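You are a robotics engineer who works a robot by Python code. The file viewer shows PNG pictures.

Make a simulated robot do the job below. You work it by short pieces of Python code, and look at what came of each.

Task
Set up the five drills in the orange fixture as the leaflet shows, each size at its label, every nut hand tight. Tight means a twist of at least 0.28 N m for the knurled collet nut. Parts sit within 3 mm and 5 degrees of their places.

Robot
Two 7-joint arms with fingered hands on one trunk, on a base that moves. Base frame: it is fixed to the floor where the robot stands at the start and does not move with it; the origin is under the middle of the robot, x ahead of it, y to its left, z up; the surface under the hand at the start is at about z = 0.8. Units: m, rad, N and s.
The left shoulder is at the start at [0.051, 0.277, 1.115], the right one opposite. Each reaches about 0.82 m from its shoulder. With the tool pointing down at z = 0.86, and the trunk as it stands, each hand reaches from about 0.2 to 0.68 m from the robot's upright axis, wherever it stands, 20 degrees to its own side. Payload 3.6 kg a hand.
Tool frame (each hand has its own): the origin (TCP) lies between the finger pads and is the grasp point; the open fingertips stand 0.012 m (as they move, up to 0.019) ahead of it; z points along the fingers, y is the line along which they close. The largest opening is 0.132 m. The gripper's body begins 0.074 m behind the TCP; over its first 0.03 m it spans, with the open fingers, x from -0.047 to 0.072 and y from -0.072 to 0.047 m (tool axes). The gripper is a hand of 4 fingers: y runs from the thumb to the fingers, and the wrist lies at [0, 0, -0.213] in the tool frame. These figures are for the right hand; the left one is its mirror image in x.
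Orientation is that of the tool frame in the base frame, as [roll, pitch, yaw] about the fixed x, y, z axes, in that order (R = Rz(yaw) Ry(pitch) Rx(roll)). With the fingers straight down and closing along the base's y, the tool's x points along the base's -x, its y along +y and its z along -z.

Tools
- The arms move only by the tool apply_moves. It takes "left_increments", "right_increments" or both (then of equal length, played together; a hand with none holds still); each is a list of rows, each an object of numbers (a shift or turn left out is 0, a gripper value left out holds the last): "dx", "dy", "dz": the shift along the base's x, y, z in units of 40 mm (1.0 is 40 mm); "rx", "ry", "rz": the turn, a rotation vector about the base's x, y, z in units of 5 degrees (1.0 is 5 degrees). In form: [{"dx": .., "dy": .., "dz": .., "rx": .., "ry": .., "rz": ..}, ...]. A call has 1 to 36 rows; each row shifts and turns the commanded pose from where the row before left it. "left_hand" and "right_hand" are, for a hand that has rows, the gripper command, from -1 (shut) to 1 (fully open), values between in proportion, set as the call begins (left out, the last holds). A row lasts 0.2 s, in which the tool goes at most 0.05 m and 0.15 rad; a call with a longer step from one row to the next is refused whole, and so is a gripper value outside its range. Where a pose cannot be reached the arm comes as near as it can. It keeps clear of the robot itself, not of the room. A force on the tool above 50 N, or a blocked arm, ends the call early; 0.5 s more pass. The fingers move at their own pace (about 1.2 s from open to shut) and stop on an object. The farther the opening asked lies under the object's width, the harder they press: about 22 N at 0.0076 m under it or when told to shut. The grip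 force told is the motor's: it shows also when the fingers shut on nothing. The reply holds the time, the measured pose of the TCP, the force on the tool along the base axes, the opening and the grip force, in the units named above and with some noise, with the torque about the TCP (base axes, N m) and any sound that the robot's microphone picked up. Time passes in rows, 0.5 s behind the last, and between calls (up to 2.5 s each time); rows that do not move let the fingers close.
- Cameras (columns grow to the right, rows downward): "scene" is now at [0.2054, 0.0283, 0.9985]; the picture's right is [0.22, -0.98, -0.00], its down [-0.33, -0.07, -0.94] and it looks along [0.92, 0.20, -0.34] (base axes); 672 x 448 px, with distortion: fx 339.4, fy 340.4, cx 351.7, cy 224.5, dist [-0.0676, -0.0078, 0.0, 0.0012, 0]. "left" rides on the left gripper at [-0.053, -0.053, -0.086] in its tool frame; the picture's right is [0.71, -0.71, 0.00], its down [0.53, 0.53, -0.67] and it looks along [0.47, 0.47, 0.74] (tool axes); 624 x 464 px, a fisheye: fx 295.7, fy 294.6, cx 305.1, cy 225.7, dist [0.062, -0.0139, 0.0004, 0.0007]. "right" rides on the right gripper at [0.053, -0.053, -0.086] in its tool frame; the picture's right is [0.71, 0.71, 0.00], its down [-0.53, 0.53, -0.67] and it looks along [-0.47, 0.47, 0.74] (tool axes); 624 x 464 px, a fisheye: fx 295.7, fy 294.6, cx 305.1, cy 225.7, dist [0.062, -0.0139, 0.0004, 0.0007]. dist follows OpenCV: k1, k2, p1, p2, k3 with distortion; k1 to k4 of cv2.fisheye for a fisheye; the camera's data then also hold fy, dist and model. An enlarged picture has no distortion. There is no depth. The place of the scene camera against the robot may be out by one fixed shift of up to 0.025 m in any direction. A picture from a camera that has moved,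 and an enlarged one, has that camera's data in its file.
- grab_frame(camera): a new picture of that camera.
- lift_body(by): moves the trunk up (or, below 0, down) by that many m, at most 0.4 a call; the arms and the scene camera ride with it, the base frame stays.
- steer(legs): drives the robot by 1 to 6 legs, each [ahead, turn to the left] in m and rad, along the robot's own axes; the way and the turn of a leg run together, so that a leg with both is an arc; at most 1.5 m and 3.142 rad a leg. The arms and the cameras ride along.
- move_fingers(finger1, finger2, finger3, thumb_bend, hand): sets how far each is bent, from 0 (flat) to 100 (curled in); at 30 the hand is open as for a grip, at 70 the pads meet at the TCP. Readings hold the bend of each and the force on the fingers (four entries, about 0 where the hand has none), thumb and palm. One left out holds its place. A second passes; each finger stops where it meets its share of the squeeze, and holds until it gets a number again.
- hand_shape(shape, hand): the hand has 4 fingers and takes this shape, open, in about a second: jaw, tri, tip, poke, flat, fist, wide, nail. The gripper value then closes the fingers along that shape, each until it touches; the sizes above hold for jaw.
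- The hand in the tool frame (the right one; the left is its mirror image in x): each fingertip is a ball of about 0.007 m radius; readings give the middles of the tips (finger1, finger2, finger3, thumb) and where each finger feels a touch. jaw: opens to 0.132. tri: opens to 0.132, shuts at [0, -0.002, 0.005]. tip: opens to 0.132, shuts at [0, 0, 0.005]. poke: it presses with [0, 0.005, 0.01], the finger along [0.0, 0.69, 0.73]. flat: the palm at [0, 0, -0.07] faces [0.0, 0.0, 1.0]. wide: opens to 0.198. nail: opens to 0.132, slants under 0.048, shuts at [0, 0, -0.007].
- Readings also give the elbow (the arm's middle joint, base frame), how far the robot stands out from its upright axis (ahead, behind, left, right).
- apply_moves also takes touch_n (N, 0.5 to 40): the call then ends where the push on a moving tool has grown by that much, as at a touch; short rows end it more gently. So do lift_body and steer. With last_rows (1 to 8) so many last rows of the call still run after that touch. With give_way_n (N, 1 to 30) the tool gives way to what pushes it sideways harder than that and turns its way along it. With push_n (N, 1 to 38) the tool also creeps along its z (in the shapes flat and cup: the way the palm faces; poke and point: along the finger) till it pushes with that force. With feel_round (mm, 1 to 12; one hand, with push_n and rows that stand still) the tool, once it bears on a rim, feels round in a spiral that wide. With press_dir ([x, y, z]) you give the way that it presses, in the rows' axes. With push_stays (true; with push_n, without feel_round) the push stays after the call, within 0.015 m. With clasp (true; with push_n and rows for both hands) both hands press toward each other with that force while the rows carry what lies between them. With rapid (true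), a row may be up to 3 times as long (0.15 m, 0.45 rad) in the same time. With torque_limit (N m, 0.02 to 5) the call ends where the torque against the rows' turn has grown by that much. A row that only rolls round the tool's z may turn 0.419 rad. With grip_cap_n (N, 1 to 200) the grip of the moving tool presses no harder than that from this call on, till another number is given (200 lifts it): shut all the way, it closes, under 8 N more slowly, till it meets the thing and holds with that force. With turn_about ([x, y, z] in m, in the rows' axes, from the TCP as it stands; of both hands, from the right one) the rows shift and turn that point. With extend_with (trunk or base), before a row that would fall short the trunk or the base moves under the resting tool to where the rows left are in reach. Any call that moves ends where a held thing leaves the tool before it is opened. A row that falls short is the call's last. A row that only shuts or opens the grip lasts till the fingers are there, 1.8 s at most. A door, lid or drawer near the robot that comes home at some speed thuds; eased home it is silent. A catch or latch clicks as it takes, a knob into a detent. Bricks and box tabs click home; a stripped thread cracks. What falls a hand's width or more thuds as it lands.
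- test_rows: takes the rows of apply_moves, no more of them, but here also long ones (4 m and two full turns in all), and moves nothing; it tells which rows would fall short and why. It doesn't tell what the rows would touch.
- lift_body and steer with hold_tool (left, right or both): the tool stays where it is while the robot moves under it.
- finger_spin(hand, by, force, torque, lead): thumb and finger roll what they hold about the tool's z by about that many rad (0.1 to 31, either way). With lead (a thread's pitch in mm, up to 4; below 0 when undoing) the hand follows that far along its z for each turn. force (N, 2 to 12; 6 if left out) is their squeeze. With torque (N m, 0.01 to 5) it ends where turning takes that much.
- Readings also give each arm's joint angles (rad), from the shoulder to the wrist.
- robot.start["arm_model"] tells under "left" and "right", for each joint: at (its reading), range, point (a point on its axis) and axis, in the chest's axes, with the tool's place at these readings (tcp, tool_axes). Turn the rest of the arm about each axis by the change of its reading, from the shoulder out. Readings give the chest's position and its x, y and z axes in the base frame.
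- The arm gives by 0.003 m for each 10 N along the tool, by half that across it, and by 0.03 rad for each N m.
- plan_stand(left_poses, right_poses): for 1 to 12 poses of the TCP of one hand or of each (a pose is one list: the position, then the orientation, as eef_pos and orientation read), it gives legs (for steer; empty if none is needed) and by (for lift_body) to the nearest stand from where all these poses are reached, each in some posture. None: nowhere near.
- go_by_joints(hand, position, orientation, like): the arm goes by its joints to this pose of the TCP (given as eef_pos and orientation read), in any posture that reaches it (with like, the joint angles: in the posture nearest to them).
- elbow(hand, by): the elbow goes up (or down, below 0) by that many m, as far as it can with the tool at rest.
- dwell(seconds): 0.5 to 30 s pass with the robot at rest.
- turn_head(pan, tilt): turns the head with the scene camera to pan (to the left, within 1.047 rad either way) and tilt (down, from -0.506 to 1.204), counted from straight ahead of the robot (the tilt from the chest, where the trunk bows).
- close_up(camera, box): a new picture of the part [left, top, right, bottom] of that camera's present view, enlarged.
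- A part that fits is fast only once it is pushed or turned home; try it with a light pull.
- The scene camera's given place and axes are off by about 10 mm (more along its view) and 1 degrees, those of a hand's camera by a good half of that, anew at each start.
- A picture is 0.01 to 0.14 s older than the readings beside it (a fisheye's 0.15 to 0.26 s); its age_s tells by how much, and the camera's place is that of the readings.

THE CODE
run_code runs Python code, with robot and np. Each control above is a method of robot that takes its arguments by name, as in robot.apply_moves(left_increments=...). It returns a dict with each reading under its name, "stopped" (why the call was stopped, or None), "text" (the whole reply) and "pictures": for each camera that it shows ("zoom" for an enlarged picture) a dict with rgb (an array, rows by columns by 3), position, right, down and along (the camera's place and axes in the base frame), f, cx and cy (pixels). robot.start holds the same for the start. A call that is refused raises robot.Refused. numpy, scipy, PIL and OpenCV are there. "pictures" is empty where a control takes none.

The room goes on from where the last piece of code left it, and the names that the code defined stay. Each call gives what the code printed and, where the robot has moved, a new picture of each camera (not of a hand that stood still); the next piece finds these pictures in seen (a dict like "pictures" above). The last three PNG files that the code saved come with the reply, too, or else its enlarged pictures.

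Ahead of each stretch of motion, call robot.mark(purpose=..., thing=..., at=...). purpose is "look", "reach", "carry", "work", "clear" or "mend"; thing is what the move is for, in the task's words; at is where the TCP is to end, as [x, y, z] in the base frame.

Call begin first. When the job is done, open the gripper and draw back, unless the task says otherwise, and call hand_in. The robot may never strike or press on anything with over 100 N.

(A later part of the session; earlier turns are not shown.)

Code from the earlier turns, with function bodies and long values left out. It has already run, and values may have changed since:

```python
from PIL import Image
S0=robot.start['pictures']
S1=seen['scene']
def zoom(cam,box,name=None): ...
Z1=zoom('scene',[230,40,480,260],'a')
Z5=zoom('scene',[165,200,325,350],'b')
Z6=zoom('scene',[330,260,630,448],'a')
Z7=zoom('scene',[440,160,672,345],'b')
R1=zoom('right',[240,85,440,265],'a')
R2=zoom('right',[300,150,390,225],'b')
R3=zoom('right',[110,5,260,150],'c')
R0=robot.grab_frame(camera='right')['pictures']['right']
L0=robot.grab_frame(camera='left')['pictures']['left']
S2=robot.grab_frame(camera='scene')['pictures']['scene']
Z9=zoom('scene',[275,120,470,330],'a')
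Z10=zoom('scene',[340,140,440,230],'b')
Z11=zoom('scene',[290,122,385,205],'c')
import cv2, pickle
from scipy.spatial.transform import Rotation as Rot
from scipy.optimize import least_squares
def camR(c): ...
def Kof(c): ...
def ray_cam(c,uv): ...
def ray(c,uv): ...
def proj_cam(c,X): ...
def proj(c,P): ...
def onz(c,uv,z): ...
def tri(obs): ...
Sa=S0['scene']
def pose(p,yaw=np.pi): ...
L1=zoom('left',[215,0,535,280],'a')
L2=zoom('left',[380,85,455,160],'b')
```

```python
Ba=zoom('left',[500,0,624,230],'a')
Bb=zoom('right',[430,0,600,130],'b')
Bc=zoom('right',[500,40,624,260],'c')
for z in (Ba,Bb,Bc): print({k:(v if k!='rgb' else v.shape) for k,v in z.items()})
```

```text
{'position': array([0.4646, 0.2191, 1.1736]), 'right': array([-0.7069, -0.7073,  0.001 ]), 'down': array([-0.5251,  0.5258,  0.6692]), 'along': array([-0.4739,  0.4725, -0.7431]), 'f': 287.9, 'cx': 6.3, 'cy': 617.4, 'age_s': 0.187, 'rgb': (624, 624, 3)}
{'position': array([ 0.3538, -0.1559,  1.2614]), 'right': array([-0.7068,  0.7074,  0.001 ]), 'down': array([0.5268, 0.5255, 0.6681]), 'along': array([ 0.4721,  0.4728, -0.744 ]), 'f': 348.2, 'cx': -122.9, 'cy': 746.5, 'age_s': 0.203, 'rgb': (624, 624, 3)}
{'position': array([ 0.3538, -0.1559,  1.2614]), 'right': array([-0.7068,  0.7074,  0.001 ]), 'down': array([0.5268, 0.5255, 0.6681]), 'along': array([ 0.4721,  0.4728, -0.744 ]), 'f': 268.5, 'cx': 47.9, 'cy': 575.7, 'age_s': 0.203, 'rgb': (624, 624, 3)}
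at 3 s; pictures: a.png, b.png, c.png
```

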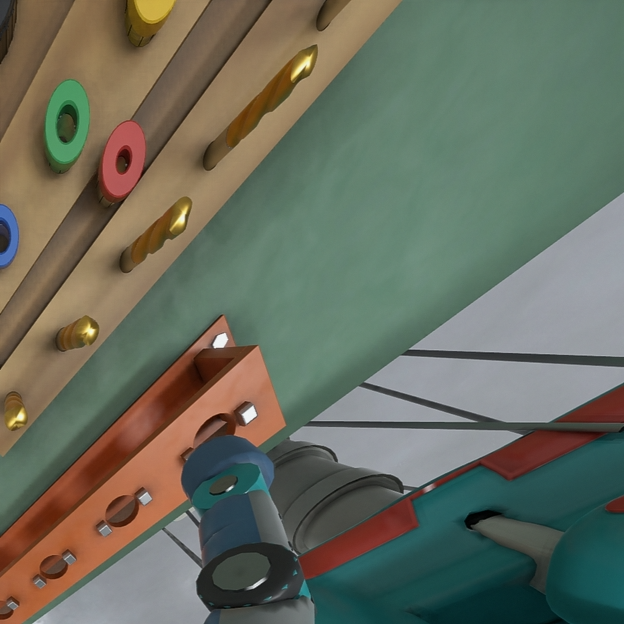

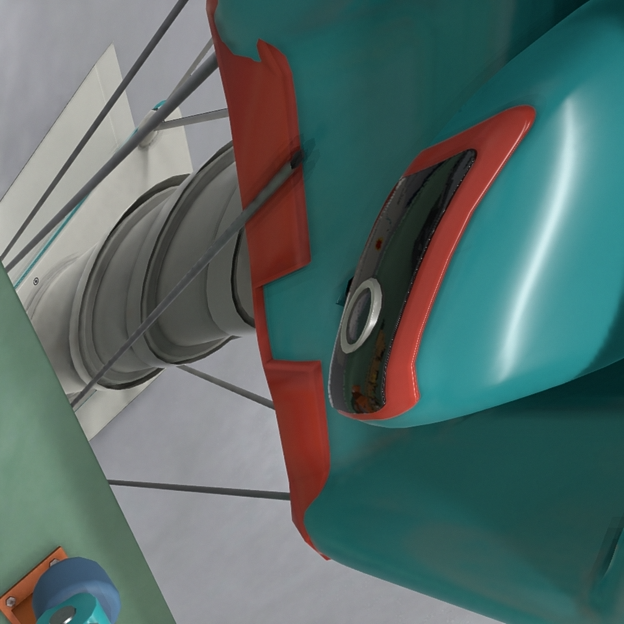

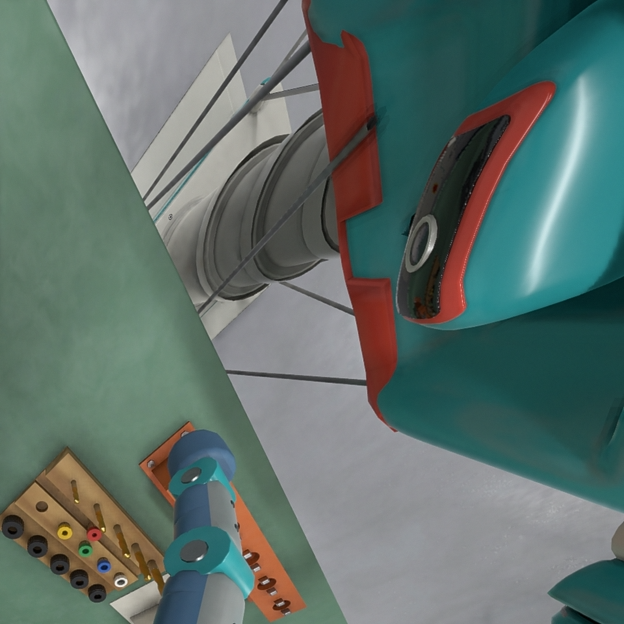

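```python
print('notch L top',tri([(Ba,(416,526)),(Bb,(322,362))]))
print('notch R top',tri([(Ba,(512,479)),(Bb,(309,262))]))
print('notch L bot',tri([(Ba,(410,497)),(Bb,(272,360))]))
print('notch R bot',tri([(Ba,(482,462)),(Bb,(258,288))]))
for z in (0.0,0.1,0.2,0.3): print('base corner',z,onz(Bb,[(112,44),(0,210),(90,440),(190,170)],z))
print('chest corner',onz(Bb,[(328,558),(210,10)],0.82))
# rods: plane intersections
def line3(c1,a,b,c2,c,d,zs):
    n1=np.cross(*ray(c1,[a,b])); n2=np.cross(*ray(c2,[c,d]))
    out=[]
    for z in zs:
        out.append(np.linalg.solve(np.array([n1,n2,[0,0,1]]),[n1@c1['position'],n2@c2['position'],z]))
    return np.array(out)
print('rod',line3(Ba,(310,424),(620,427),Bb,(75,405),(297,160),[0.1,0.3,0.5,0.7,0.8]))
print('rod',line3(Ba,(405,353),(620,362),Bb,(8,270),(215,58),[0.1,0.3,0.5,0.7,0.8]))
AM=robot.start['arm_model']
def fk(side,q):
    m=AM[side]; R=np.eye(3); t=np.zeros(3); pts=[];axs=[]
    for i in range(7):
        a=np.array(m['axis'][i]);a=a/np.linalg.norm(a);p=np.array(m['point'][i])
        pts.append(R@p+t); axs.append(R@a)
        Ri=Rot.from_rotvec(a*(q[i]-m['at'][i])).as_matrix()
        t=R@(p-Ri@p)+t; R=R@Ri
    return R@np.array(m['tcp'])+t, R@np.array(m['tool_axes']).T, np.array(pts), np.array(axs)
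for s in('left','right'):
    p,R,pts,ax=fk(s,AM[s]['at']); print(s,p,np.linalg.norm(np.diff(pts,axis=0),axis=1))
    print(fk(s,np.zeros(7))[2], fk(s,np.zeros(7))[3])
```

```text
notch L top (array([0.1156, 0.031 , 0.9172]), [2.5, 2.5])
notch R top (array([ 0.1164, -0.0268,  0.9173]), [3.0, 3.0])
notch L bot (array([0.1255, 0.0166, 0.8935]), [1.6, 1.6])
notch R bot (array([ 0.1253, -0.0286,  0.8944]), [3.3, 3.3])
base corner 0.0 [[-0.2901 -0.2223  0.    ]
 [-0.0653 -0.2179  0.    ]
 [-0.0477  0.2635  0.    ]
 [-0.3523  0.0068  0.    ]]
base corner 0.1 [[-0.2391 -0.2171  0.1   ]
 [-0.032  -0.213   0.1   ]
 [-0.0158  0.2303  0.1   ]
 [-0.2964 -0.0061  0.1   ]]
base corner 0.2 [[-0.188  -0.2118  0.2   ]
 [ 0.0012 -0.2081  0.2   ]
 [ 0.016   0.197   0.2   ]
 [-0.2404 -0.019   0.2   ]]
base corner 0.3 [[-0.137  -0.2065  0.3   ]
 [ 0.0344 -0.2032  0.3   ]
 [ 0.0478  0.1638  0.3   ]
 [-0.1844 -0.0319  0.3   ]]
chest corner [[ 0.0627  0.2855  0.82  ]
 [ 0.084  -0.1482  0.82  ]]
rod [[ 0.1921  0.1548  0.1   ]
 [ 0.1735  0.0986  0.3   ]
 [ 0.155   0.0424  0.5   ]
 [ 0.1365 -0.0139  0.7   ]
 [ 0.1272 -0.042   0.8   ]]
rod [[ 0.123  -0.1623  0.1   ]
 [ 0.1196 -0.1545  0.3   ]
 [ 0.1161 -0.1467  0.5   ]
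 [ 0.1127 -0.1388  0.7   ]
 [ 0.1109 -0.1349  0.8   ]]
left [0.3977 0.2717 0.014 ] [0.068  0.0936 0.2203 0.0966 0.1959 0.055 ]
[[ 0.0189  0.2145  0.0015]
 [ 0.0188  0.2825  0.0015]
 [ 0.0189  0.2825 -0.0921]
 [ 0.0483  0.2825 -0.3104]
 [ 0.0192  0.2825 -0.4025]
 [ 0.0194  0.2825 -0.5984]
 [ 0.0195  0.2826 -0.6534]] [[ 0.0003 -0.9553 -0.2955]
 [ 1.     -0.      0.0009]
 [-0.001   0.      1.    ]
 [-0.     -1.      0.0001]
 [-0.0009  0.      1.    ]
 [-0.     -1.     -0.    ]
 [-0.001   0.      1.    ]]
right [ 0.3896 -0.1023  0.0985] [0.068  0.0936 0.2203 0.0967 0.1958 0.055 ]
[[ 0.0189 -0.2146  0.0015]
 [ 0.0188 -0.2826  0.0015]
 [ 0.0189 -0.2826 -0.0921]
 [ 0.0483 -0.2826 -0.3104]
 [ 0.0192 -0.2827 -0.4027]
 [ 0.0193 -0.2827 -0.5985]
 [ 0.0194 -0.2827 -0.6534]] [[-0.0003 -0.9553  0.2955]
 [-1.      0.0001 -0.0009]
 [ 0.0009  0.0001 -1.    ]
 [-0.     -1.     -0.0001]
 [ 0.001   0.     -1.    ]
 [-0.     -1.     -0.    ]
 [ 0.001   0.0001 -1.    ]]
at 3 s; pictures: none, as the robot has not moved
```

```python
La=zoom('left',[0,60,290,350])
TR=tri([(Sa,(154,43)),(S1,(471,45)),(L0,(19,73))]); print('leaflet top right',TR)
BR=tri([(L0,(281,101)),(R1,(563,472))]); print('leaflet bottom right',BR, onz(L0,(281,101),0.79))
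print('top left',onz(Z1,(211,61),TR[0][2]))
# rectify Z5 by grid lines of the leaflet (Z1 corners of the grid)
tr=TR[0]; tl=onz(Z1,(211,61),tr[2]); br=onz(L0,(281,101),0.79)
ex=(tr-tl);W=np.linalg.norm(ex);ex/=W; ey=br-tr; ey-=ex*(ey@ex);H=np.linalg.norm(ey);ey/=H
print(W,H,ex,ey)
def rect(c,u0,u1,v0,v1,s):
    U,V=np.meshgrid(np.arange(u0,u1,1/s),np.arange(v0,v1,1/s))
    P=tl+U.reshape(-1,1)*ex+V.reshape(-1,1)*ey
    uv=proj(c,P).astype(np.float32)
    return cv2.remap(c['rgb'],uv[:,0].reshape(U.shape),uv[:,1].reshape(U.shape),cv2.INTER_CUBIC)
Image.fromarray(rect(Z1,0,W,0,H,2500)).save('a.png')
Image.fromarray(rect(Z5,0.0,W*0.65,H*0.42,H*0.95,4500)).save('b.png')
for x in (0.9,0.95,1.0,1.1):
    print(x,robot.plan_stand(right_poses=[pose([x,-0.217,0.92])])['text'])
ps=[pose([0.835,-0.203,0.92]),pose([0.835,-0.203,1.04]),pose([0.526,-0.217,0.92]),pose([0.29,0.49,0.93],-np.pi/2),pose([0.29,0.49,1.05],-np.pi/2),pose([0.30,0.135,0.93],-np.pi/2),pose([0.30,0.135,1.05],-np.pi/2)]
print(robot.plan_stand(right_poses=ps)['text'])
print(robot.plan_stand(left_poses=ps)['text'])
```

```text
leaflet top right (array([0.5495, 0.3236, 1.0622]), [4.0, 5.2, 8.3])
leaflet bottom right (array([0.425 , 0.3057, 0.8355]), [20.3, 20.3]) [0.3987 0.329  0.79  ]
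top left [0.5479 0.7097 1.0622]
0.38604192093866774 0.31118315464492036 [ 0.0043 -1.      0.    ] [-0.4845 -0.0021 -0.8748]
0.9 legs: [[0.0, -0.785], [0.1061, 0.0], [0.0, 1.833]]
by: 0.0
0.95 legs: None
by: None
1.0 legs: None
by: None
1.1 legs: None
by: None
legs: None
by: None
legs: None
by: None
at 3 s; pictures: scene, a.png, b.png
```

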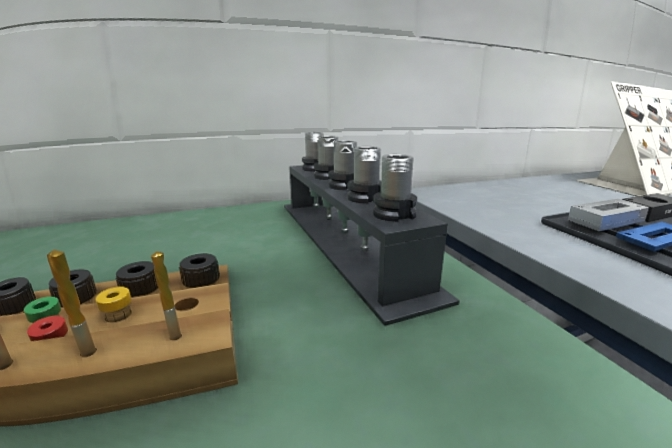

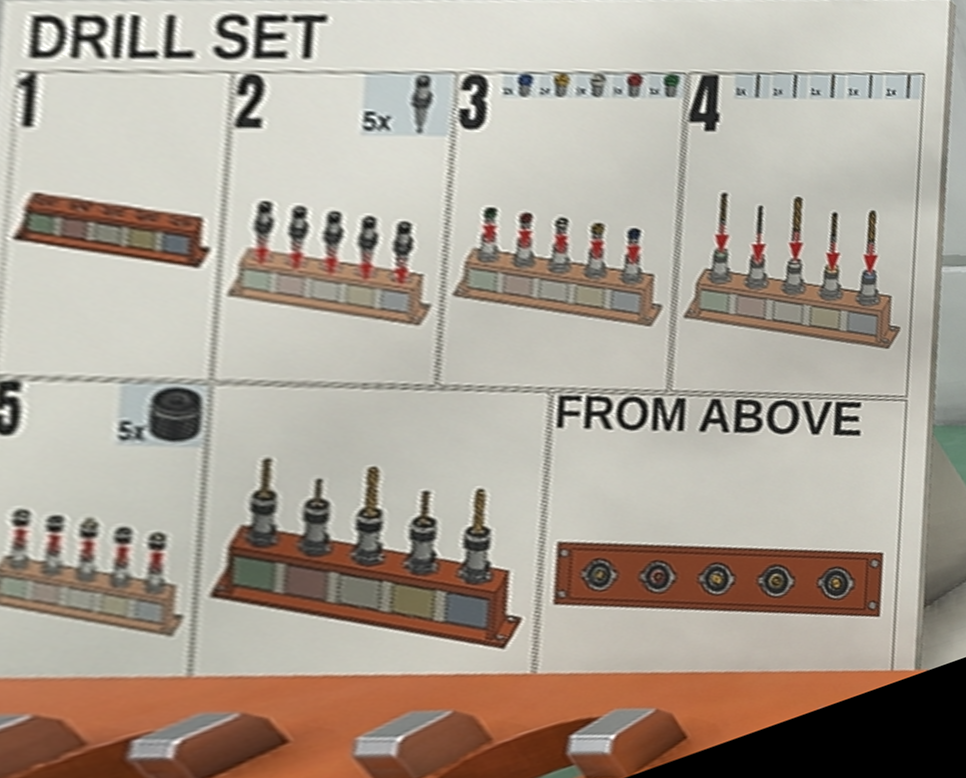

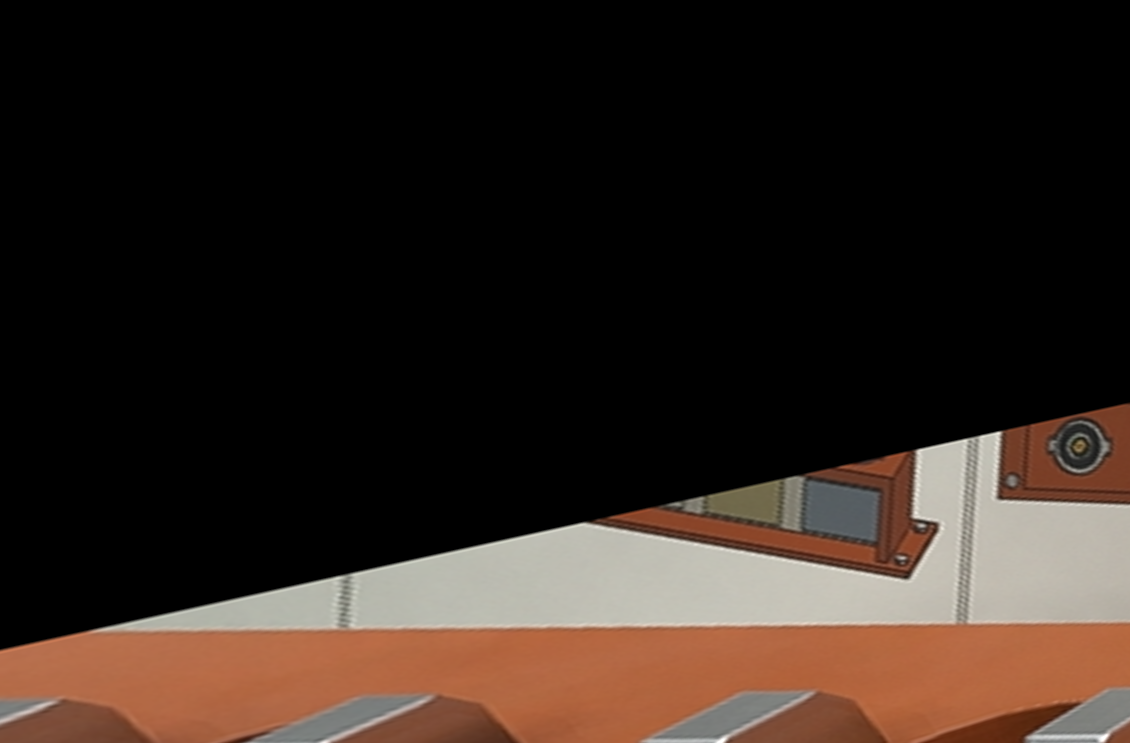

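```python
def stand(r):
    if r.get('legs') is None: return None
    x,y,h=0,0,0
    for a,t in r['legs']:
        if abs(t)<1e-6: x+=a*np.cos(h);y+=a*np.sin(h)
        else: x+=a*np.cos(h+t/2)*np.sinc(t/2/np.pi);y+=a*np.sin(h+t/2)*np.sinc(t/2/np.pi)
        h+=t
    return np.round([x,y,np.degrees(h),r['by']],3)
Hx=[(0.526,-0.217),(0.602,-0.214),(0.68,-0.21),(0.757,-0.207),(0.834,-0.203)]
Tx=[(0.289,0.49),(0.292,0.40),(0.295,0.31),(0.298,0.222),(0.301,0.135)]
import time;t=time.time()
for i in (0,2,4):
  for j in (0,1,2,4):
    r=robot.plan_stand(right_poses=[pose([*Hx[i],0.92]),pose([*Hx[i],1.03]),pose([*Tx[j],0.93],-np.pi/2),pose([*Tx[j],1.04],-np.pi/2)])
    print('h',i+1,'T',j+1,stand(r),round(time.time()-t))
```

```text
h 1 T 1 [ 0.075  0.3   14.954  0.   ] 0
h 1 T 2 [0.075 0.3   0.    0.   ] 1
h 1 T 3 [0.075 0.225 0.    0.   ] 2
h 1 T 5 [ 0.     0.    15.011  0.   ] 2
h 3 T 1 [ 0.075  0.225 30.023  0.   ] 3
h 3 T 2 [ 0.075  0.15  30.023  0.   ] 3
h 3 T 3 [ 0.075  0.075 29.966  0.   ] 3
h 3 T 5 [ 0.075  0.    30.023  0.   ] 4
h 5 T 1 [ 0.075  0.    90.012  0.1  ] 4
h 5 T 2 [ 0.075  0.    59.989  0.   ] 5
h 5 T 3 [ 0.075  0.    59.989  0.   ] 5
h 5 T 5 [ 0.075 -0.075 60.046  0.   ] 6
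at 3 s; pictures: scene
```

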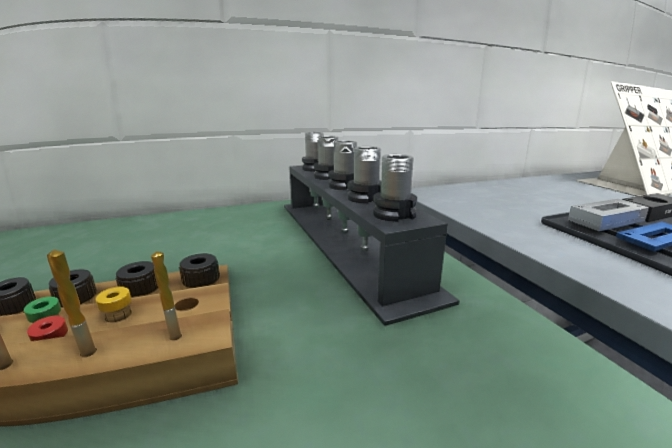

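```python
def chest_of(x,y,h,by,pitch=0.05):
    Rz=Rot.from_euler('z',h).as_matrix()
    return np.array([x,y,0])+Rz@np.array([0.0114,0,1.0977+by]), Rz@Rot.from_euler('y',pitch).as_matrix()
def Rdown(yaw): return Rot.from_euler('xyz',[np.pi,0,yaw]).as_matrix()
LO=np.array(AM['right']['range'])[:,0];HI=np.array(AM['right']['range'])[:,1]
def ik(side,P,R,ch,q0,it=80,wroll=1.0):
    cp,cR=ch; Pc=cR.T@(np.array(P)-cp); Rc=cR.T@R; q=np.array(q0,float)
    for k in range(it):
        p,Rr,pts,ax=fk(side,q)
        e=np.r_[Pc-p,0.2*Rot.from_matrix(Rc@Rr.T).as_rotvec()]
        J=np.r_[np.cross(ax,p-pts).T,0.2*ax.T]
        Ji=J.T@np.linalg.inv(J@J.T+1e-4*np.eye(6))
        m=np.clip((LO+0.3-q),0,None)-np.clip(q-(HI-0.3),0,None)
        dq=Ji@e+(np.eye(7)-Ji@J)@(0.5*m)*(k<it-10)
        dq*=min(1,0.3/max(1e-9,np.abs(dq).max())); q=np.clip(q+dq,LO,HI)
    p,Rr,pts,ax=fk(side,q)
    err=np.linalg.norm(Pc-p)+0.2*Rot.from_matrix(Rc@Rr.T).magnitude()
    return q,err,(pts@cR.T+cp)
qR=np.array(AM['right']['at'])
tests={'h1':(0.526,-0.217,0.925),'h1u':(0.526,-0.217,1.04),'h4':(0.757,-0.207,0.925),'h4u':(0.757,-0.207,1.04),'h5':(0.834,-0.203,0.925),'h5u':(0.834,-0.203,1.04),
'T5':(0.301,0.135,0.94),'T5u':(0.301,0.135,1.09),'T4':(0.298,0.222,0.94),'T4u':(0.298,0.222,1.09),'T2':(0.292,0.40,0.94),'T2u':(0.292,0.40,1.09),'T1':(0.289,0.49,0.94),'T1u':(0.289,0.49,1.09),
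'd8':(0.453,0.008,0.88),'d8u':(0.453,0.008,1.0),'nut1':(0.6,0.27,0.82),'nut5':(0.6,0.0,0.82),'cy':(0.53,0.07,0.83),'cw':(0.53,0.256,0.83)}
for hd,by in ((48,0.0),(48,0.1),(55,0.1),(62,0.0),(62,0.1),(62,0.2),(66,0.1)):
    ch=chest_of(0,0,np.radians(hd),by); s=''
    for n,P in tests.items():
        q,err,pts=ik('right',P,Rdown(np.pi+np.radians(hd)),ch,qR,it=50)
        mg=np.minimum(q-LO,HI-q)[:6]
        s+=f"{n}:{'X%.0f'%(err*1000) if err>0.002 else '%.2f(j%d)'%(mg.min(),mg.argmin()+1)} "
    print(hd,by,s)
```

```text
48 0.0 h1:0.12(j2) h1u:0.10(j2) h4:0.61(j6) h4u:0.26(j6) h5:0.41(j6) h5u:X12 T5:0.18(j4) T5u:0.30(j6) T4:0.41(j6) T4u:0.30(j6) T2:0.40(j6) T2u:0.27(j6) T1:X41 T1u:X61 d8:0.09(j4) d8u:0.16(j4) nut1:0.54(j6) nut5:0.62(j4) cy:0.50(j4) cw:0.52(j6) 
48 0.1 h1:0.22(j4) h1u:0.11(j2) h4:0.84(j6) h4u:0.57(j6) h5:0.34(j4) h5u:0.37(j6) T5:0.20(j4) T5u:0.22(j4) T4:0.51(j6) T4u:0.35(j6) T2:0.53(j6) T2u:0.33(j6) T1:X42 T1u:X43 d8:0.18(j4) d8u:0.09(j4) nut1:0.71(j6) nut5:0.76(j4) cy:0.63(j4) cw:0.68(j6) 
55 0.1 h1:0.19(j2) h1u:X57 h4:0.67(j2) h4u:0.53(j2) h5:0.62(j4) h5u:0.49(j6) T5:0.08(j4) T5u:0.10(j4) T4:0.40(j4) T4u:0.34(j6) T2:0.52(j6) T2u:0.32(j6) T1:X9 T1u:X12 d8:0.08(j4) d8u:X8 nut1:0.72(j6) nut5:0.65(j4) cy:0.51(j4) cw:0.70(j6) 
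62 0.0 h1:X139 h1u:X151 h4:0.36(j2) h4u:0.32(j2) h5:0.56(j5) h5u:0.27(j6) T5:X25 T5u:0.17(j4) T4:0.26(j4) T4u:0.30(j6) T2:0.37(j6) T2u:0.29(j6) T1:0.38(j6) T1u:0.18(j6) d8:X66 d8u:X17 nut1:0.58(j6) nut5:0.42(j4) cy:0.27(j4) cw:0.56(j6) 
62 0.1 h1:0.09(j2) h1u:X163 h4:0.53(j2) h4u:0.35(j2) h5:0.29(j5) h5u:0.60(j5) T5:X19 T5u:X4 T4:0.28(j4) T4u:0.29(j4) T2:0.51(j6) T2u:0.30(j6) T1:0.52(j6) T1u:0.30(j6) d8:X8 d8u:X66 nut1:0.75(j6) nut5:0.56(j4) cy:0.40(j4) cw:0.73(j6) 
62 0.2 h1:0.33(j4) h1u:0.03(j2) h4:0.27(j5) h4u:0.50(j2) h5:0.30(j5) h5u:0.32(j5) T5:0.12(j4) T5u:X31 T4:0.41(j4) T4u:0.25(j4) T2:0.65(j6) T2u:0.44(j6) T1:0.42(j4) T1u:0.45(j6) d8:0.21(j4) d8u:X26 nut1:0.92(j4) nut5:0.80(j4) cy:0.64(j4) cw:0.91(j6) 
66 0.1 h1:0.06(j2) h1u:X203 h4:0.37(j3) h4u:0.25(j2) h5:0.17(j5) h5u:0.52(j5) T5:X53 T5u:X33 T4:0.20(j4) T4u:0.22(j4) T2:0.51(j6) T2u:0.30(j6) T1:0.51(j6) T1u:0.30(j6) d8:X36 d8u:X103 nut1:0.79(j6) nut5:0.52(j4) cy:0.35(j4) cw:0.77(j6)
at 3 s; pictures: none, as the robot has not moved
```

```python
ST={}
LOG=[]
def upd(r):
    for k,v in r.items():
        if k not in('pictures','text'): ST[k]=v
    LOG.append({k:v for k,v in r.items() if k!='pictures'})
    return r
upd(r if 'right_eef_pos' in r else robot.start)
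def show(r=None,side='right'):
    s=ST
    print('t',s.get('time_s'),'stop:',s.get('stopped'),'| pos',s[side+'_eef_pos'],'rpy',np.round(np.degrees(s[side+'_orientation']),1),'F',s[side+'_contact_force'],'T',s[side+'_ft_torque'])
    print('   open',s[side+'_opening'],'grip',s[side+'_grip_force'],'ff',s[side+'_finger forces'],'q',s[side+'_joint angles'],'elb',s[side+'_elbow'],'base',s['robot x, y, heading'])
    if r is not None:
        known=('time_s','left_','right_','trunk travel','robot x','stands out','chest ','head pan')
        ex=[l for l in r['text'].split('\n') if not l.startswith(known)]
        if ex: print('   >>',ex)
def cur(side='right'):
    return np.array(ST[side+'_eef_pos'],float),Rot.from_euler('xyz',ST[side+'_orientation']).as_matrix()
def Ry(deg): return Rdown(np.radians(deg))
def rows_from(ps,Rs):
    out=[]
    for i in range(1,len(ps)):
        d=(ps[i]-ps[i-1])/0.04; w=np.degrees(Rot.from_matrix(Rs[i]@Rs[i-1].T).as_rotvec())/5
        out.append(dict(zip(('dx','dy','dz','rx','ry','rz'),[float(x) for x in np.r_[d,w]])))
    return out
def path(wps,p0,R0,v=0.04,w=0.13,blend=0.03,ease=True):
    # wps: list of (pos,R); corners are rounded; speed eases in and out
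    P=[np.array(p0,float)]+[np.array(p,float) for p,_ in wps]; Rs=[R0]
    for _,R in wps: Rs.append(Rs[-1] if R is None else R)
    dp=[];dr=[]
    for i in range(1,len(P)):
        rv=Rot.from_matrix(Rs[i]@Rs[i-1].T).as_rotvec()
        T=max(np.linalg.norm(P[i]-P[i-1])/v,np.linalg.norm(rv)/w,0.02); n=max(1,int(round(T*50)))
        for k in range(n): dp.append(P[i-1]+(P[i]-P[i-1])*k/n); dr.append(Rot.from_rotvec(rv*k/n).as_matrix()@Rs[i-1])
    dp.append(P[-1]);dr.append(Rs[-1]); dp=np.array(dp)
    q=Rot.from_matrix(np.array(dr)).as_quat()
    for i in range(1,len(q)):
        if q[i]@q[i-1]<0:q[i]*=-1
    X=np.c_[dp,q]; m=max(1,int(50*2*blend/v)) if ease else 1
    Xp=np.r_[np.repeat(X[:1],m,0),X,np.repeat(X[-1:],m,0)]
    Xs=np.array([np.convolve(Xp[:,j],np.ones(m)/m,'valid') for j in range(7)]).T
    n=max(1,int(np.ceil((len(Xs)-3)/50))); idx=np.round(np.linspace(0,len(Xs)-1,n+1)).astype(int)
    return Xs[idx,:3],Rot.from_quat(Xs[idx,3:]).as_matrix()
CMD={}
def go(wps,side='right',hand=None,v=0.04,w=0.13,blend=0.03,still=0,test=False,start=None,**kw):
    p0,R0=start if start is not None else cur(side)
    ps,Rs=path(wps,p0,R0,v,w,blend); rows=rows_from(ps,Rs)+[{'dx':0.0}]*still
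    a={side+'_increments':rows}
    if test:
        t=robot.test_rows(**a); print(len(rows),'rows:',t['text']); return t
    if hand is not None: a[side+'_hand']=float(hand)
    r=upd(robot.apply_moves(**a,**kw)); show(r,side); return r
def hv(opening): return 2*opening/0.132-1
g=robot.grab_frame(camera='right'); print(g.keys()); print(g['text'])
robot.mark(purpose='reach',thing='first holder',at=[0.526,-0.217,0.925])
r=upd(robot.lift_body(by=0.1,hold_tool='right')); print(r['text'])
```

```text
dict_keys(['stopped', 'text', 'taken', 'pictures'])
taken
time_s: 5.3
left_eef_pos: [0.411, 0.2735, 1.188]
left_orientation: [-3.141, -0.002, 3.142]
left_contact_force: [0.1, -1.0, 0.0]
left_ft_torque: [0.0, 0.03, 0.0]
left_opening: 0.1318
left_grip_force: 0.0
left_shape: jaw
left_bend: [30.0, 30.0, 30.0, 30.0]
left_finger forces: [0.0, 0.1, 0.0, 0.0, 0.1, 0.1]
left_fingertips: [[-0.0729, 0.0, 0.0053], [0.0007, 0.073, 0.0048], [0.0736, -0.0004, 0.0054], [0.0003, -0.0733, 0.0054]]
left_joint angles: [1.463, 1.145, -0.775, 1.833, -1.278, 2.009, -0.473]
left_elbow: [0.2662, 0.488, 1.2734]
right_eef_pos: [0.4066, -0.1008, 1.174]
right_orientation: [-3.139, -0.002, -3.141]
right_contact_force: [-0.5, -0.3, 0.6]
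right_ft_torque: [0.02, 0.02, 0.01]
right_opening: 0.132
right_grip_force: 0.0
right_shape: jaw
right_bend: [30.0, 30.0, 30.0, 30.0]
right_finger forces: [0.1, 0.0, 0.1, 0.1, 0.1, 0.1]
right_fingertips: [[0.0714, -0.0008, 0.0048], [0.0, 0.0722, 0.0044], [-0.0726, -0.0002, 0.0047], [0.0003, -0.0728, 0.0055]]
right_joint angles: [1.717, 0.756, -1.037, 1.723, 1.871, -1.836, -0.173]
right_elbow: [0.3291, -0.3674, 1.3032]
trunk travel left (down, up): [-0.475, 0.201]
robot x, y, heading: [0.0005, -0.0012, 0.003]
stands out: [0.491, 0.257, 0.561, 0.433]
chest position: [0.0034, 0.0016, 1.1974]
chest axes: [[0.9999, 0.0, -0.0157], [-0.0001, 1.0, -0.0001], [0.0157, 0.0001, 0.9999]]
head pan, tilt: [-0.351, 0.349]
at 5 s; pictures: scene, left
```

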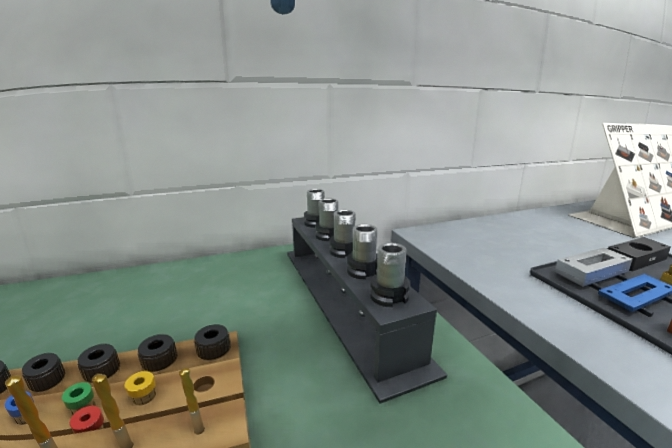

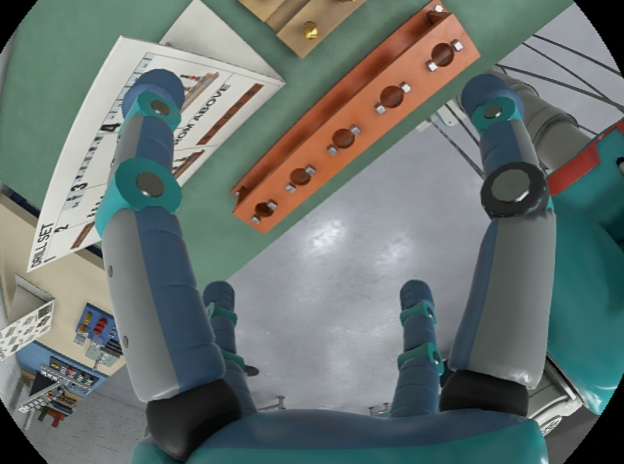

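```python
V={}
def grab(cam): return robot.grab_frame(camera=cam)['pictures'][cam]
def zbox(cam,raw,uv,s):
    H,W=raw['rgb'].shape[:2]; u,v=uv; sx=s*(1.5 if cam=='scene' else 1)
    b=[max(0,u-sx/2),max(0,v-s/2),min(W,u+sx/2),min(H,v+s/2)]
    if b[2]-b[0]<12 or b[3]-b[1]<12: return None
    z=zoom(cam,b); z['cam']=cam; return z
def view(name,cam,targets):
    raw=grab(cam); raw['cam']=cam; d={'raw':raw}
    for n,(P,s) in targets.items():
        uv=proj(raw,P)[0] if len(P)==3 else P
        z=zbox(cam,raw,uv,s)
        if z is not None: d[n]=z
    V[name]=d; return d
def save(*ims):
    for n,im in zip('abc',ims): Image.fromarray(im['rgb'] if isinstance(im,dict) else im).save(n+'.png')
V['S0']={'raw':Sa}; V['S1']={'raw':S1,'z5':Z5,'z6':Z6,'z7':Z7}; V['S2']={'raw':S2,'z9':Z9,'z10':Z10,'z11':Z11}
V['R0']={'raw':R0,'r1':R1,'r2':R2,'r3':R3}; V['L0']={'raw':L0,'l1':L1,'l2':L2,'ba':Ba}
for k,d in V.items():
    for z in d.values(): z['cam']={'S':'scene','R':'right','L':'left'}[k[0]]
view('S3','scene',{'rack':((365,290),230),'h1':((390,275),80),'h35':((335,225),85),'stand':((130,385),140),'s2':((185,380),90)})
view('L1','left',{**{f'T{i+1}':((*Tx[i],0.887),70) for i in range(5)},'fix':((355,120),260),'stand':((300,30),130)})
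view('R0b','right',{'nuts':((0.6,0.135,0.82),130),'drills':((0.452,0.07,0.86),110),'rack':((0.5,-0.217,0.87),110),'fix':((0.31,0.1,0.8),90),'T1':((0.29,0.45,0.887),70)})
print(V['R0b']['raw']['position'])
robot.mark(purpose='reach',thing='first holder',at=[0.526,-0.217,1.0])
r=go([((0.526,-0.217,1.0),Ry(135))],hand=hv(0.075))
print(ST['right_fingertips'])
save(V['S3']['rack'])
```

```text
[ 0.3539 -0.1556  1.2602]
t 7.4 stop: None | pos [0.5251, -0.219, 1.0007] rpy [179.7   0.3 135. ] F [-0.3, -0.2, -0.2] T [-0.01, -0.01, 0.0]
   open 0.0751 grip 0.1 ff [0.0, 0.0, 0.1, 0.1, 0.1, 0.0] q [1.421, 0.866, -1.262, 1.473, 1.593, -1.538, 0.105] elb [0.3209, -0.4255, 1.2239] base [0.0005, -0.0012, 0.003]
   >> ["right joints allow a turn about the tool's z of: [2.793, -2.967]"]
[[0.0437, 0.0002, 0.0049], [0.0004, 0.0446, 0.0053], [-0.0441, -0.0001, 0.0053], [0.0002, -0.0444, 0.0057]]
at 7 s; pictures: scene, right, a.png
```

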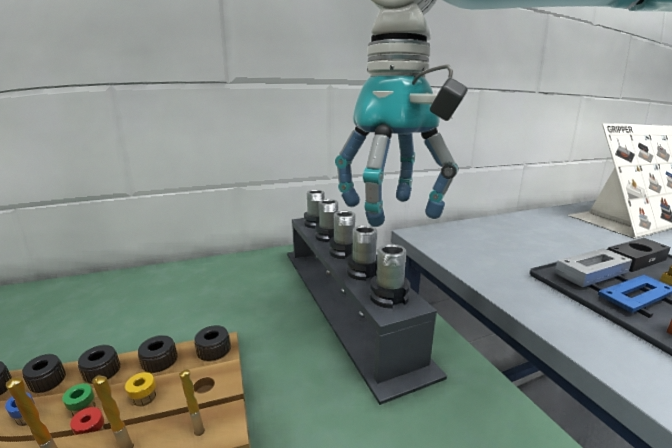

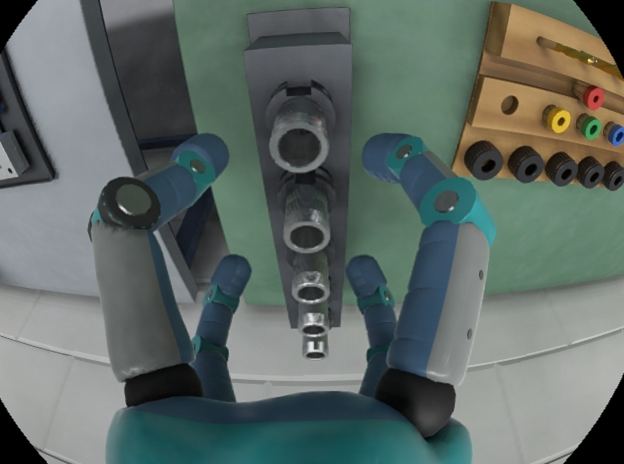

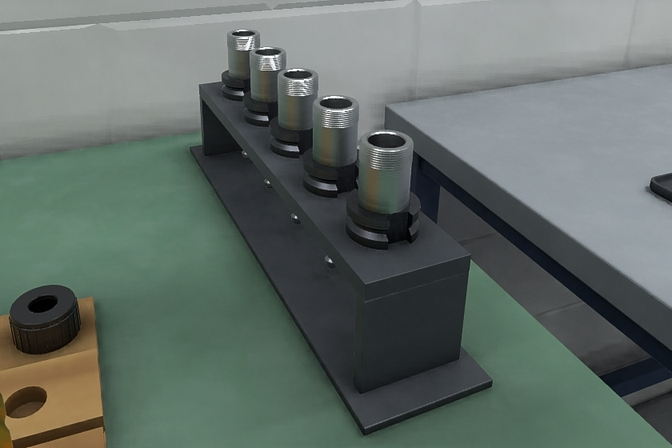

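```python
view('S4','scene',{'hand':((400,160),170),'tips':((392,210),85),'h1':((390,275),80),'rack':((365,290),230)})
view('R4','right',{'rack':((300,90),170),'h1':((300,135),104),'h2':((307,225),104),'h35':((313,315),110),'stand':((520,110),170),'tips':((295,215),260)})
V['R4']['st']=dict(ST)
save(V['S4']['hand'],V['R4']['rack'],V['R4']['stand'])
```

```text
at 7 s; pictures: a.png, b.png, c.png
```

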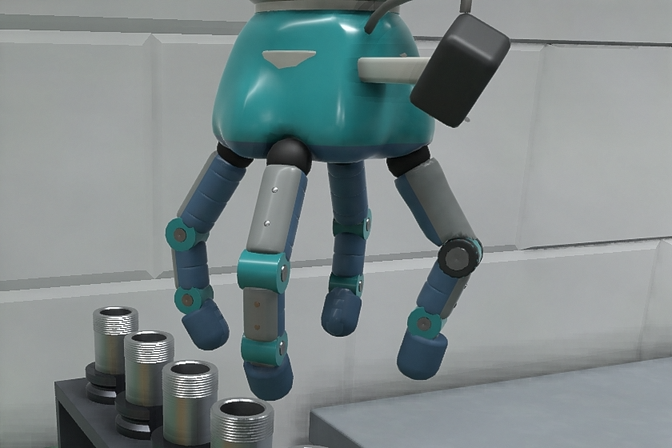

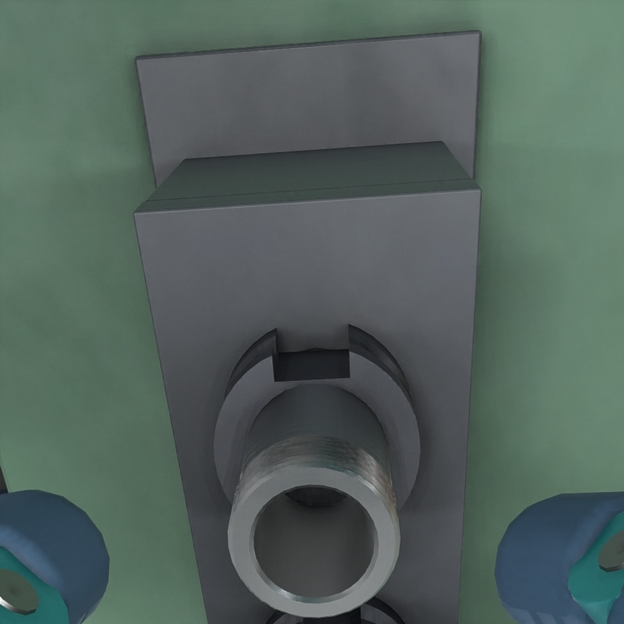

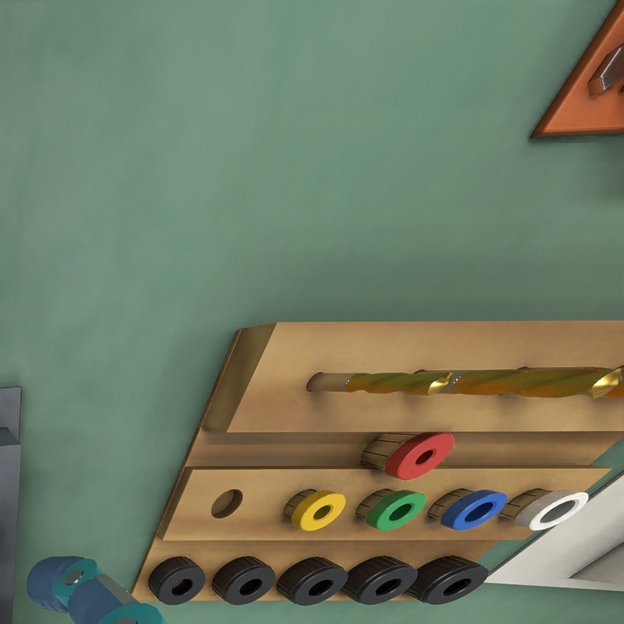

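```python
save(V['R4']['tips'],V['R4']['h35'],V['S3']['stand'])
```

```text
at 7 s; pictures: a.png, b.png, c.png
```

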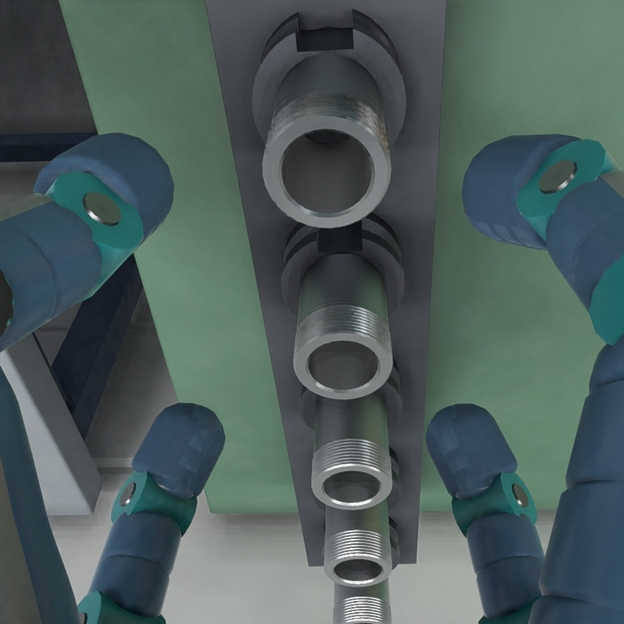

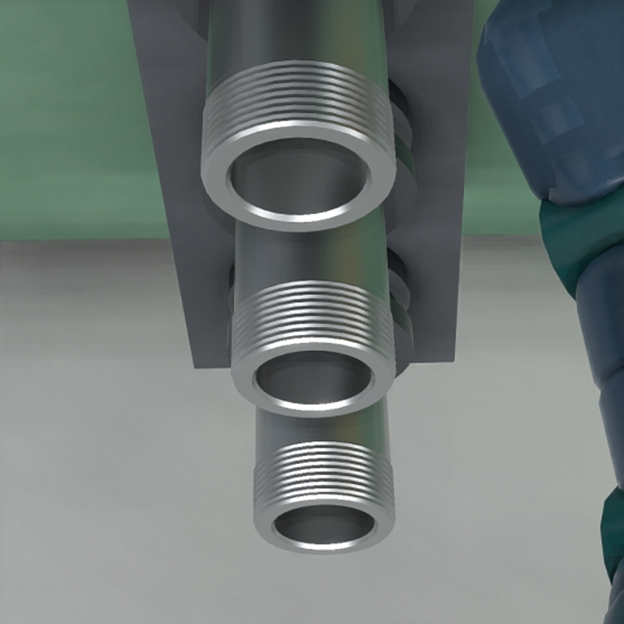

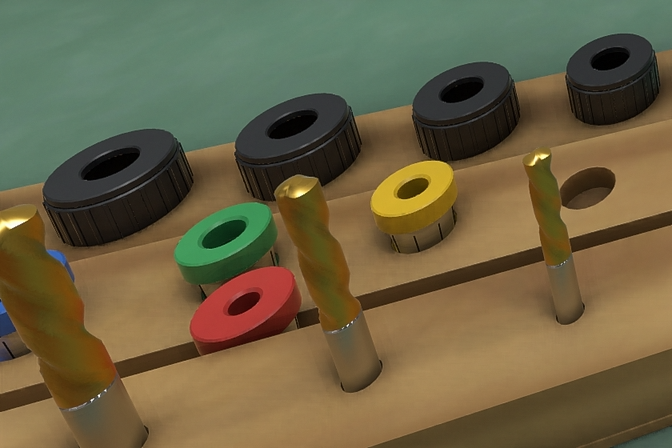

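```python
CAL={'right':np.zeros(6),'left':np.zeros(6),'scene':np.zeros(6),'shift':np.zeros(3)}
for k,d in V.items():
    for n,z in d.items():
        if n!='st': z['head']=0.003; z['view']=k
def cc(z,cal=None,dv=None):
    cal=cal or CAL; c=dict(z); R=camR(z); m=cal[z['cam']]
    p=z['position']+R@m[:3]; R=R@Rot.from_rotvec(m[3:]).as_matrix()
    if z['cam']=='scene': p=p+Rot.from_euler('z',z['head']).apply(cal['shift'])
    if dv is not None: p=p+dv[:3]; R=Rot.from_rotvec(dv[3:]).as_matrix()@R
    c['position']=p; c['right'],c['down'],c['along']=R.T; return c
OBS=[]
def ob(v,n,sig=1.5,**pts):
    for k,uv in pts.items(): OBS.append((v,n,k,np.array(uv,float),sig))
ob('S2','z9',rtl=(362,241),rtr=(494,222),rfl=(159,100),rbl=(362,430),rbr=(520,386))
ob('S3','rack',rtl=(364,284),rtr=(470,255),rfl=(199,84),rbl=(364,429),rbr=(492,381),h1=(387,140),h2=(336,103),h3=(298,74),h4=(267,51),h5=(243,33))
ob('S2','z10',sig=2,h1=(372,86),h2=(224,43)); ob('S2','z11',sig=2,h2=(497,144),h3=(378,108),h4=(286,81),h5=(212,62))
ob('R0','r3',rtl=(485,346),rtr=(316,200),rbl=(564,287),rbr=(390,122))
ob('R0','r3',sig=3,h1=(294,407))
ob('R4','rack',rtl=(481,189),rtr=(134,213),rbl=(481,33),rbr=(136,58))
ob('R4','rack',sig=3,h1=(314,544))
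ob('R4','h35',rfl=(454,361),h3=(299,179),h4=(312,378),h5=(323,524)); ob('R4','tips',h2=(343,366))
ob('R0','r2',yellow=(157,265),green=(310,398),red=(374,280),blue=(447,517))
ob('R4','stand',yellow=(322,513),green=(403,513),red=(426,456),blue=(481,513),white=(561,514),n5=(181,585),n4=(253,585),n3=(322,585),n2=(392,585),n1=(462,585),ehole=(227,503),fbc=(531,137))
ob('S3','stand',yellow=(413,188),green=(224,235),red=(243,304),n5=(610,57),n4=(462,89),n3=(293,125),n2=(110,163),ehole=(587,188))
ob('R0','r1',n5=(87,337),n4=(163,395),n3=(232,450),n2=(293,497),n1=(348,540),white=(420,495),ehole=(177,265),fbc=(475,136))
ob('L0','l1',fbc=(443,87),white=(70,97),T4=(307,356),T3=(213,432),T2=(142,491),T1=(86,537))
ob('L0','ba',green=(67,122),red=(124,160))
ob('S1','z7',white=(164,219),blue=(293,260),red=(493,374),n1=(199,193),n2=(328,232))
ob('S1','raw',sig=1,T5=(511,362),T4=(374,290),T3=(294,246),T2=(243,220),T1=(209,202))
ob('S0','raw',sig=1,T5=(158,373),yellow=(377,268),green=(320,262),red=(327,281),blue=(267,257),n5=(441,256),n4=(388,251),n3=(335,246),n1=(244,237))
ob('S2','raw',sig=1,yellow=(113,295),green=(42,305),red=(47,325),n5=(199,261),n4=(135,269),ehole=(187,304))
ob('L1','raw',sig=1,T5=(442,55),T4=(392,97),T3=(343,139),T2=(301,177),T1=(264,209))
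st=V['R4']['st']; Rt=Rot.from_euler('xyz',st['right_orientation']).as_matrix()
def tool_of(z):
    # tool pose from a right-hand picture's given camera pose (nominal mount)
    Rc=camR(z); R=Rc@MR.T; return z['position']-R@MT,R
s2=np.sqrt(.5); al=np.radians(42.0)
MR=np.array([[s2,s2,0],[-s2*np.cos(al),s2*np.cos(al),-np.sin(al)],[-s2*np.sin(al),s2*np.sin(al),np.cos(al)]]).T
MT=np.array([0.053,-0.053,-0.086])
print(Rt.T@camR(V['R4']['raw']),'\n',MR, Rt.T@(V['R4']['raw']['position']-st['right_eef_pos']))
for n,z in V['R4'].items():
    if n!='st': p,R=tool_of(z); print(p,np.degrees(Rot.from_matrix(R).as_euler('xyz')))
tp,tR=tool_of(V['R4']['raw'])
FIX={f'tip{i}':tp+tR@np.array(t) for i,t in enumerate(st['right_fingertips'])}
ob('S4','hand',sig=3,tip0=(269,378),tip1=(210,330),tip2=(339,317),tip3=(419,358))
ob('R4','tips',sig=8,tip0=(505,182),tip1=(457,434),tip2=(194,433),tip3=(135,178))
def BA(verbose=True):
    names=sorted({o[2] for o in OBS if o[2] not in FIX}); views=sorted({o[0] for o in OBS})
    P0=[]
    for n in names:
        o=[(cc(V[v][m]),uv) for v,m,k,uv,s in OBS if k==n]; P0.append(tri(o)[0])
    x0=np.r_[CAL['right'],CAL['left'],CAL['scene'],CAL['shift'],np.zeros(6*len(views)),np.ravel(P0)]
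    pri=np.r_[[.004]*3,[.007]*3,[.004]*3,[.007]*3,[.008]*3,[.012]*3,[.012]*3,np.tile([.0003]*3+[.0007]*3,len(views))]
    grp={}
    for i,o in enumerate(OBS): grp.setdefault((o[0],o[1]),[]).append(i)
    def unp(x):
        cal={'right':x[:6],'left':x[6:12],'scene':x[12:18],'shift':x[18:21]}
        dv={v:x[21+6*i:27+6*i] for i,v in enumerate(views)}
        P=dict(zip(names,x[len(pri):].reshape(-1,3))); P.update(FIX); return cal,dv,P
    def f(x):
        cal,dv,P=unp(x); res=np.zeros((len(OBS),2))
        for (v,n),ii in grp.items():
            c=cc(V[v][n],cal,dv[v]); res[ii]=(proj(c,[P[OBS[i][2]] for i in ii])-[OBS[i][3] for i in ii])/np.array([OBS[i][4] for i in ii])[:,None]
        return np.r_[res.ravel(),x[:len(pri)]/pri]
    s=least_squares(f,x0,loss='soft_l1',x_scale=0.001,max_nfev=30)
    cal,dv,P=unp(s.x); res=s.fun[:2*len(OBS)].reshape(-1,2); sd=np.sqrt(np.diag(np.linalg.inv(s.jac.T@s.jac)))
    if verbose:
        print('rms',res.std()); 
        for k in cal: print(k,cal[k]*1000)
        print('sd right',sd[:6]*1000)
        for o,rr in zip(OBS,res):
            if np.abs(rr).max()>1.8: print('  out',o[:3],rr*o[4])
        for n in names: print(n,P[n],end='; ')
    return cal,dv,P
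CAL,DV,PT=BA()
```

```text
[[ 0.7059 -0.5287 -0.4715]
 [ 0.7083  0.525   0.4718]
 [-0.0019 -0.667   0.7451]] 
 [[ 0.7071 -0.5255 -0.4731]
 [ 0.7071  0.5255  0.4731]
 [ 0.     -0.6691  0.7431]] [ 0.0516 -0.0531 -0.0873]
[ 0.5257 -0.22    1.0018] [179.7185   0.1496 134.947 ]
[ 0.5257 -0.22    1.0018] [179.7185   0.1496 134.947 ]
[ 0.5257 -0.22    1.0018] [179.7185   0.1496 134.947 ]
[ 0.5257 -0.22    1.0018] [179.7185   0.1496 134.947 ]
[ 0.5257 -0.22    1.0018] [179.7185   0.1496 134.947 ]
[ 0.5257 -0.22    1.0018] [179.7185   0.1496 134.947 ]
[ 0.5257 -0.22    1.0018] [179.7185   0.1496 134.947 ]
rms 0.5980746300215951
right [ 3.8561 -3.307  -6.4524 -0.3562 -3.858  -2.5245]
left [-2.1356 -2.2474 -1.8442  4.9864 -3.2496 -0.912 ]
scene [-5.8266 -0.4352 -1.8663 -6.443  14.6761 -4.1789]
shift [ 10.4308 -14.2262   2.3166]
sd right [0.757  1.0298 1.1738 2.8762 3.4691 3.1973]
  out ('R4', 'stand', 'white') [-0.6339 -3.9389]
  out ('S0', 'raw', 'n1') [-2.8865 -0.3137]
  out ('S4', 'hand', 'tip3') [-6.5041  1.7645]
T1 [0.2992 0.485  0.886 ]; T2 [0.3011 0.3958 0.887 ]; T3 [0.3044 0.307  0.8876]; T4 [0.3063 0.217  0.8867]; T5 [0.308  0.128  0.8869]; blue [0.5185 0.1749 0.8411]; ehole [ 0.5194 -0.0034  0.8185]; fbc [0.3554 0.0629 0.803 ]; green [0.519  0.1159 0.8406]; h1 [ 0.5175 -0.2199  0.9464]; h2 [ 0.5852 -0.2156  0.9463]; h3 [ 0.6528 -0.2118  0.9466]; h4 [ 0.7198 -0.2083  0.9465]; h5 [ 0.7878 -0.2046  0.9458]; n1 [0.5868 0.2452 0.8311]; n2 [0.5867 0.1794 0.8318]; n3 [0.5879 0.1168 0.8307]; n4 [0.5871 0.051  0.8314]; n5 [ 0.5896 -0.013   0.8297]; rbl [ 0.4482 -0.1784  0.8048]; rbr [ 0.4531 -0.2677  0.8045]; red [0.4833 0.0983 0.8407]; rfl [ 0.8291 -0.1663  0.8846]; rtl [ 0.4707 -0.186   0.8851]; rtr [ 0.4749 -0.2577  0.8841]; white [0.5182 0.2351 0.8405]; yellow [0.5198 0.0564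 0.8401];
at 7 s; pictures: none, as the robot has not moved
```

```python
HEAD=lambda: ST['robot x, y, heading'][2]
def view(name,cam,targets):
    raw=grab(cam); raw.update(cam=cam,head=HEAD(),view=name); d={'raw':raw}
    for n,(P,s) in targets.items():
        uv=proj(cc(raw),P)[0] if len(P)==3 else P
        z=zbox(cam,raw,uv,s)
        if z is not None: z.update(head=HEAD(),view=name); d[n]=z
    d['st']=dict(ST); V[name]=d; return d
def cur(side='right'):
    if side=='right': return tool_of(grab('right'))
    return np.array(ST[side+'_eef_pos'],float),Rot.from_euler('xyz',ST[side+'_orientation']).as_matrix()
def where():
    p,R=cur(); e=np.degrees(Rot.from_matrix(R).as_euler('xyz')); tilt=np.degrees(R[:2,2])
    print('   tool',np.round(p*1000,2),'yaw',round(e[2]%360,2),'z-axis lean(deg x,y)',np.round(tilt,2)); return p,R
robot.mark(purpose='reach',thing='first holder',at=[0.5175,-0.22,0.931])
r=go([((0.5175,-0.22,0.965),Ry(138.2)),((0.5175,-0.22,0.931),None)],hand=hv(0.056),v=0.025,blend=0.012)
where()
view('R5','right',{'h1':((300,215),200),'rack':((300,90),200),'stand':((540,150),150),'h25':((305,345),130)})
view('S5','scene',{'h1':((390,265),100)})
save(V['R5']['h1'],V['S5']['h1'])
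```

```text
t 9.4 stop: None | pos [0.5175, -0.2185, 0.9309] rpy [180.   0. 138.] F [-0.6, 0.3, 0.1] T [0.01, 0.03, -0.01]
   open 0.0561 grip 0.0 ff [0.0, 0.0, 0.0, 0.0, 0.1, 0.0] q [1.306, 0.829, -1.297, 1.48, 1.503, -1.436, 0.07] elb [0.32, -0.4238, 1.1885] base [0.0005, -0.0012, 0.003]
   >> ["right joints allow a turn about the tool's z of: [2.967, -2.967]"]
   tool [ 517.15 -219.17  931.92] yaw 138.08 z-axis lean(deg x,y) [-0.06  0.01]
at 9 s; pictures: scene, right, a.png, b.png
```

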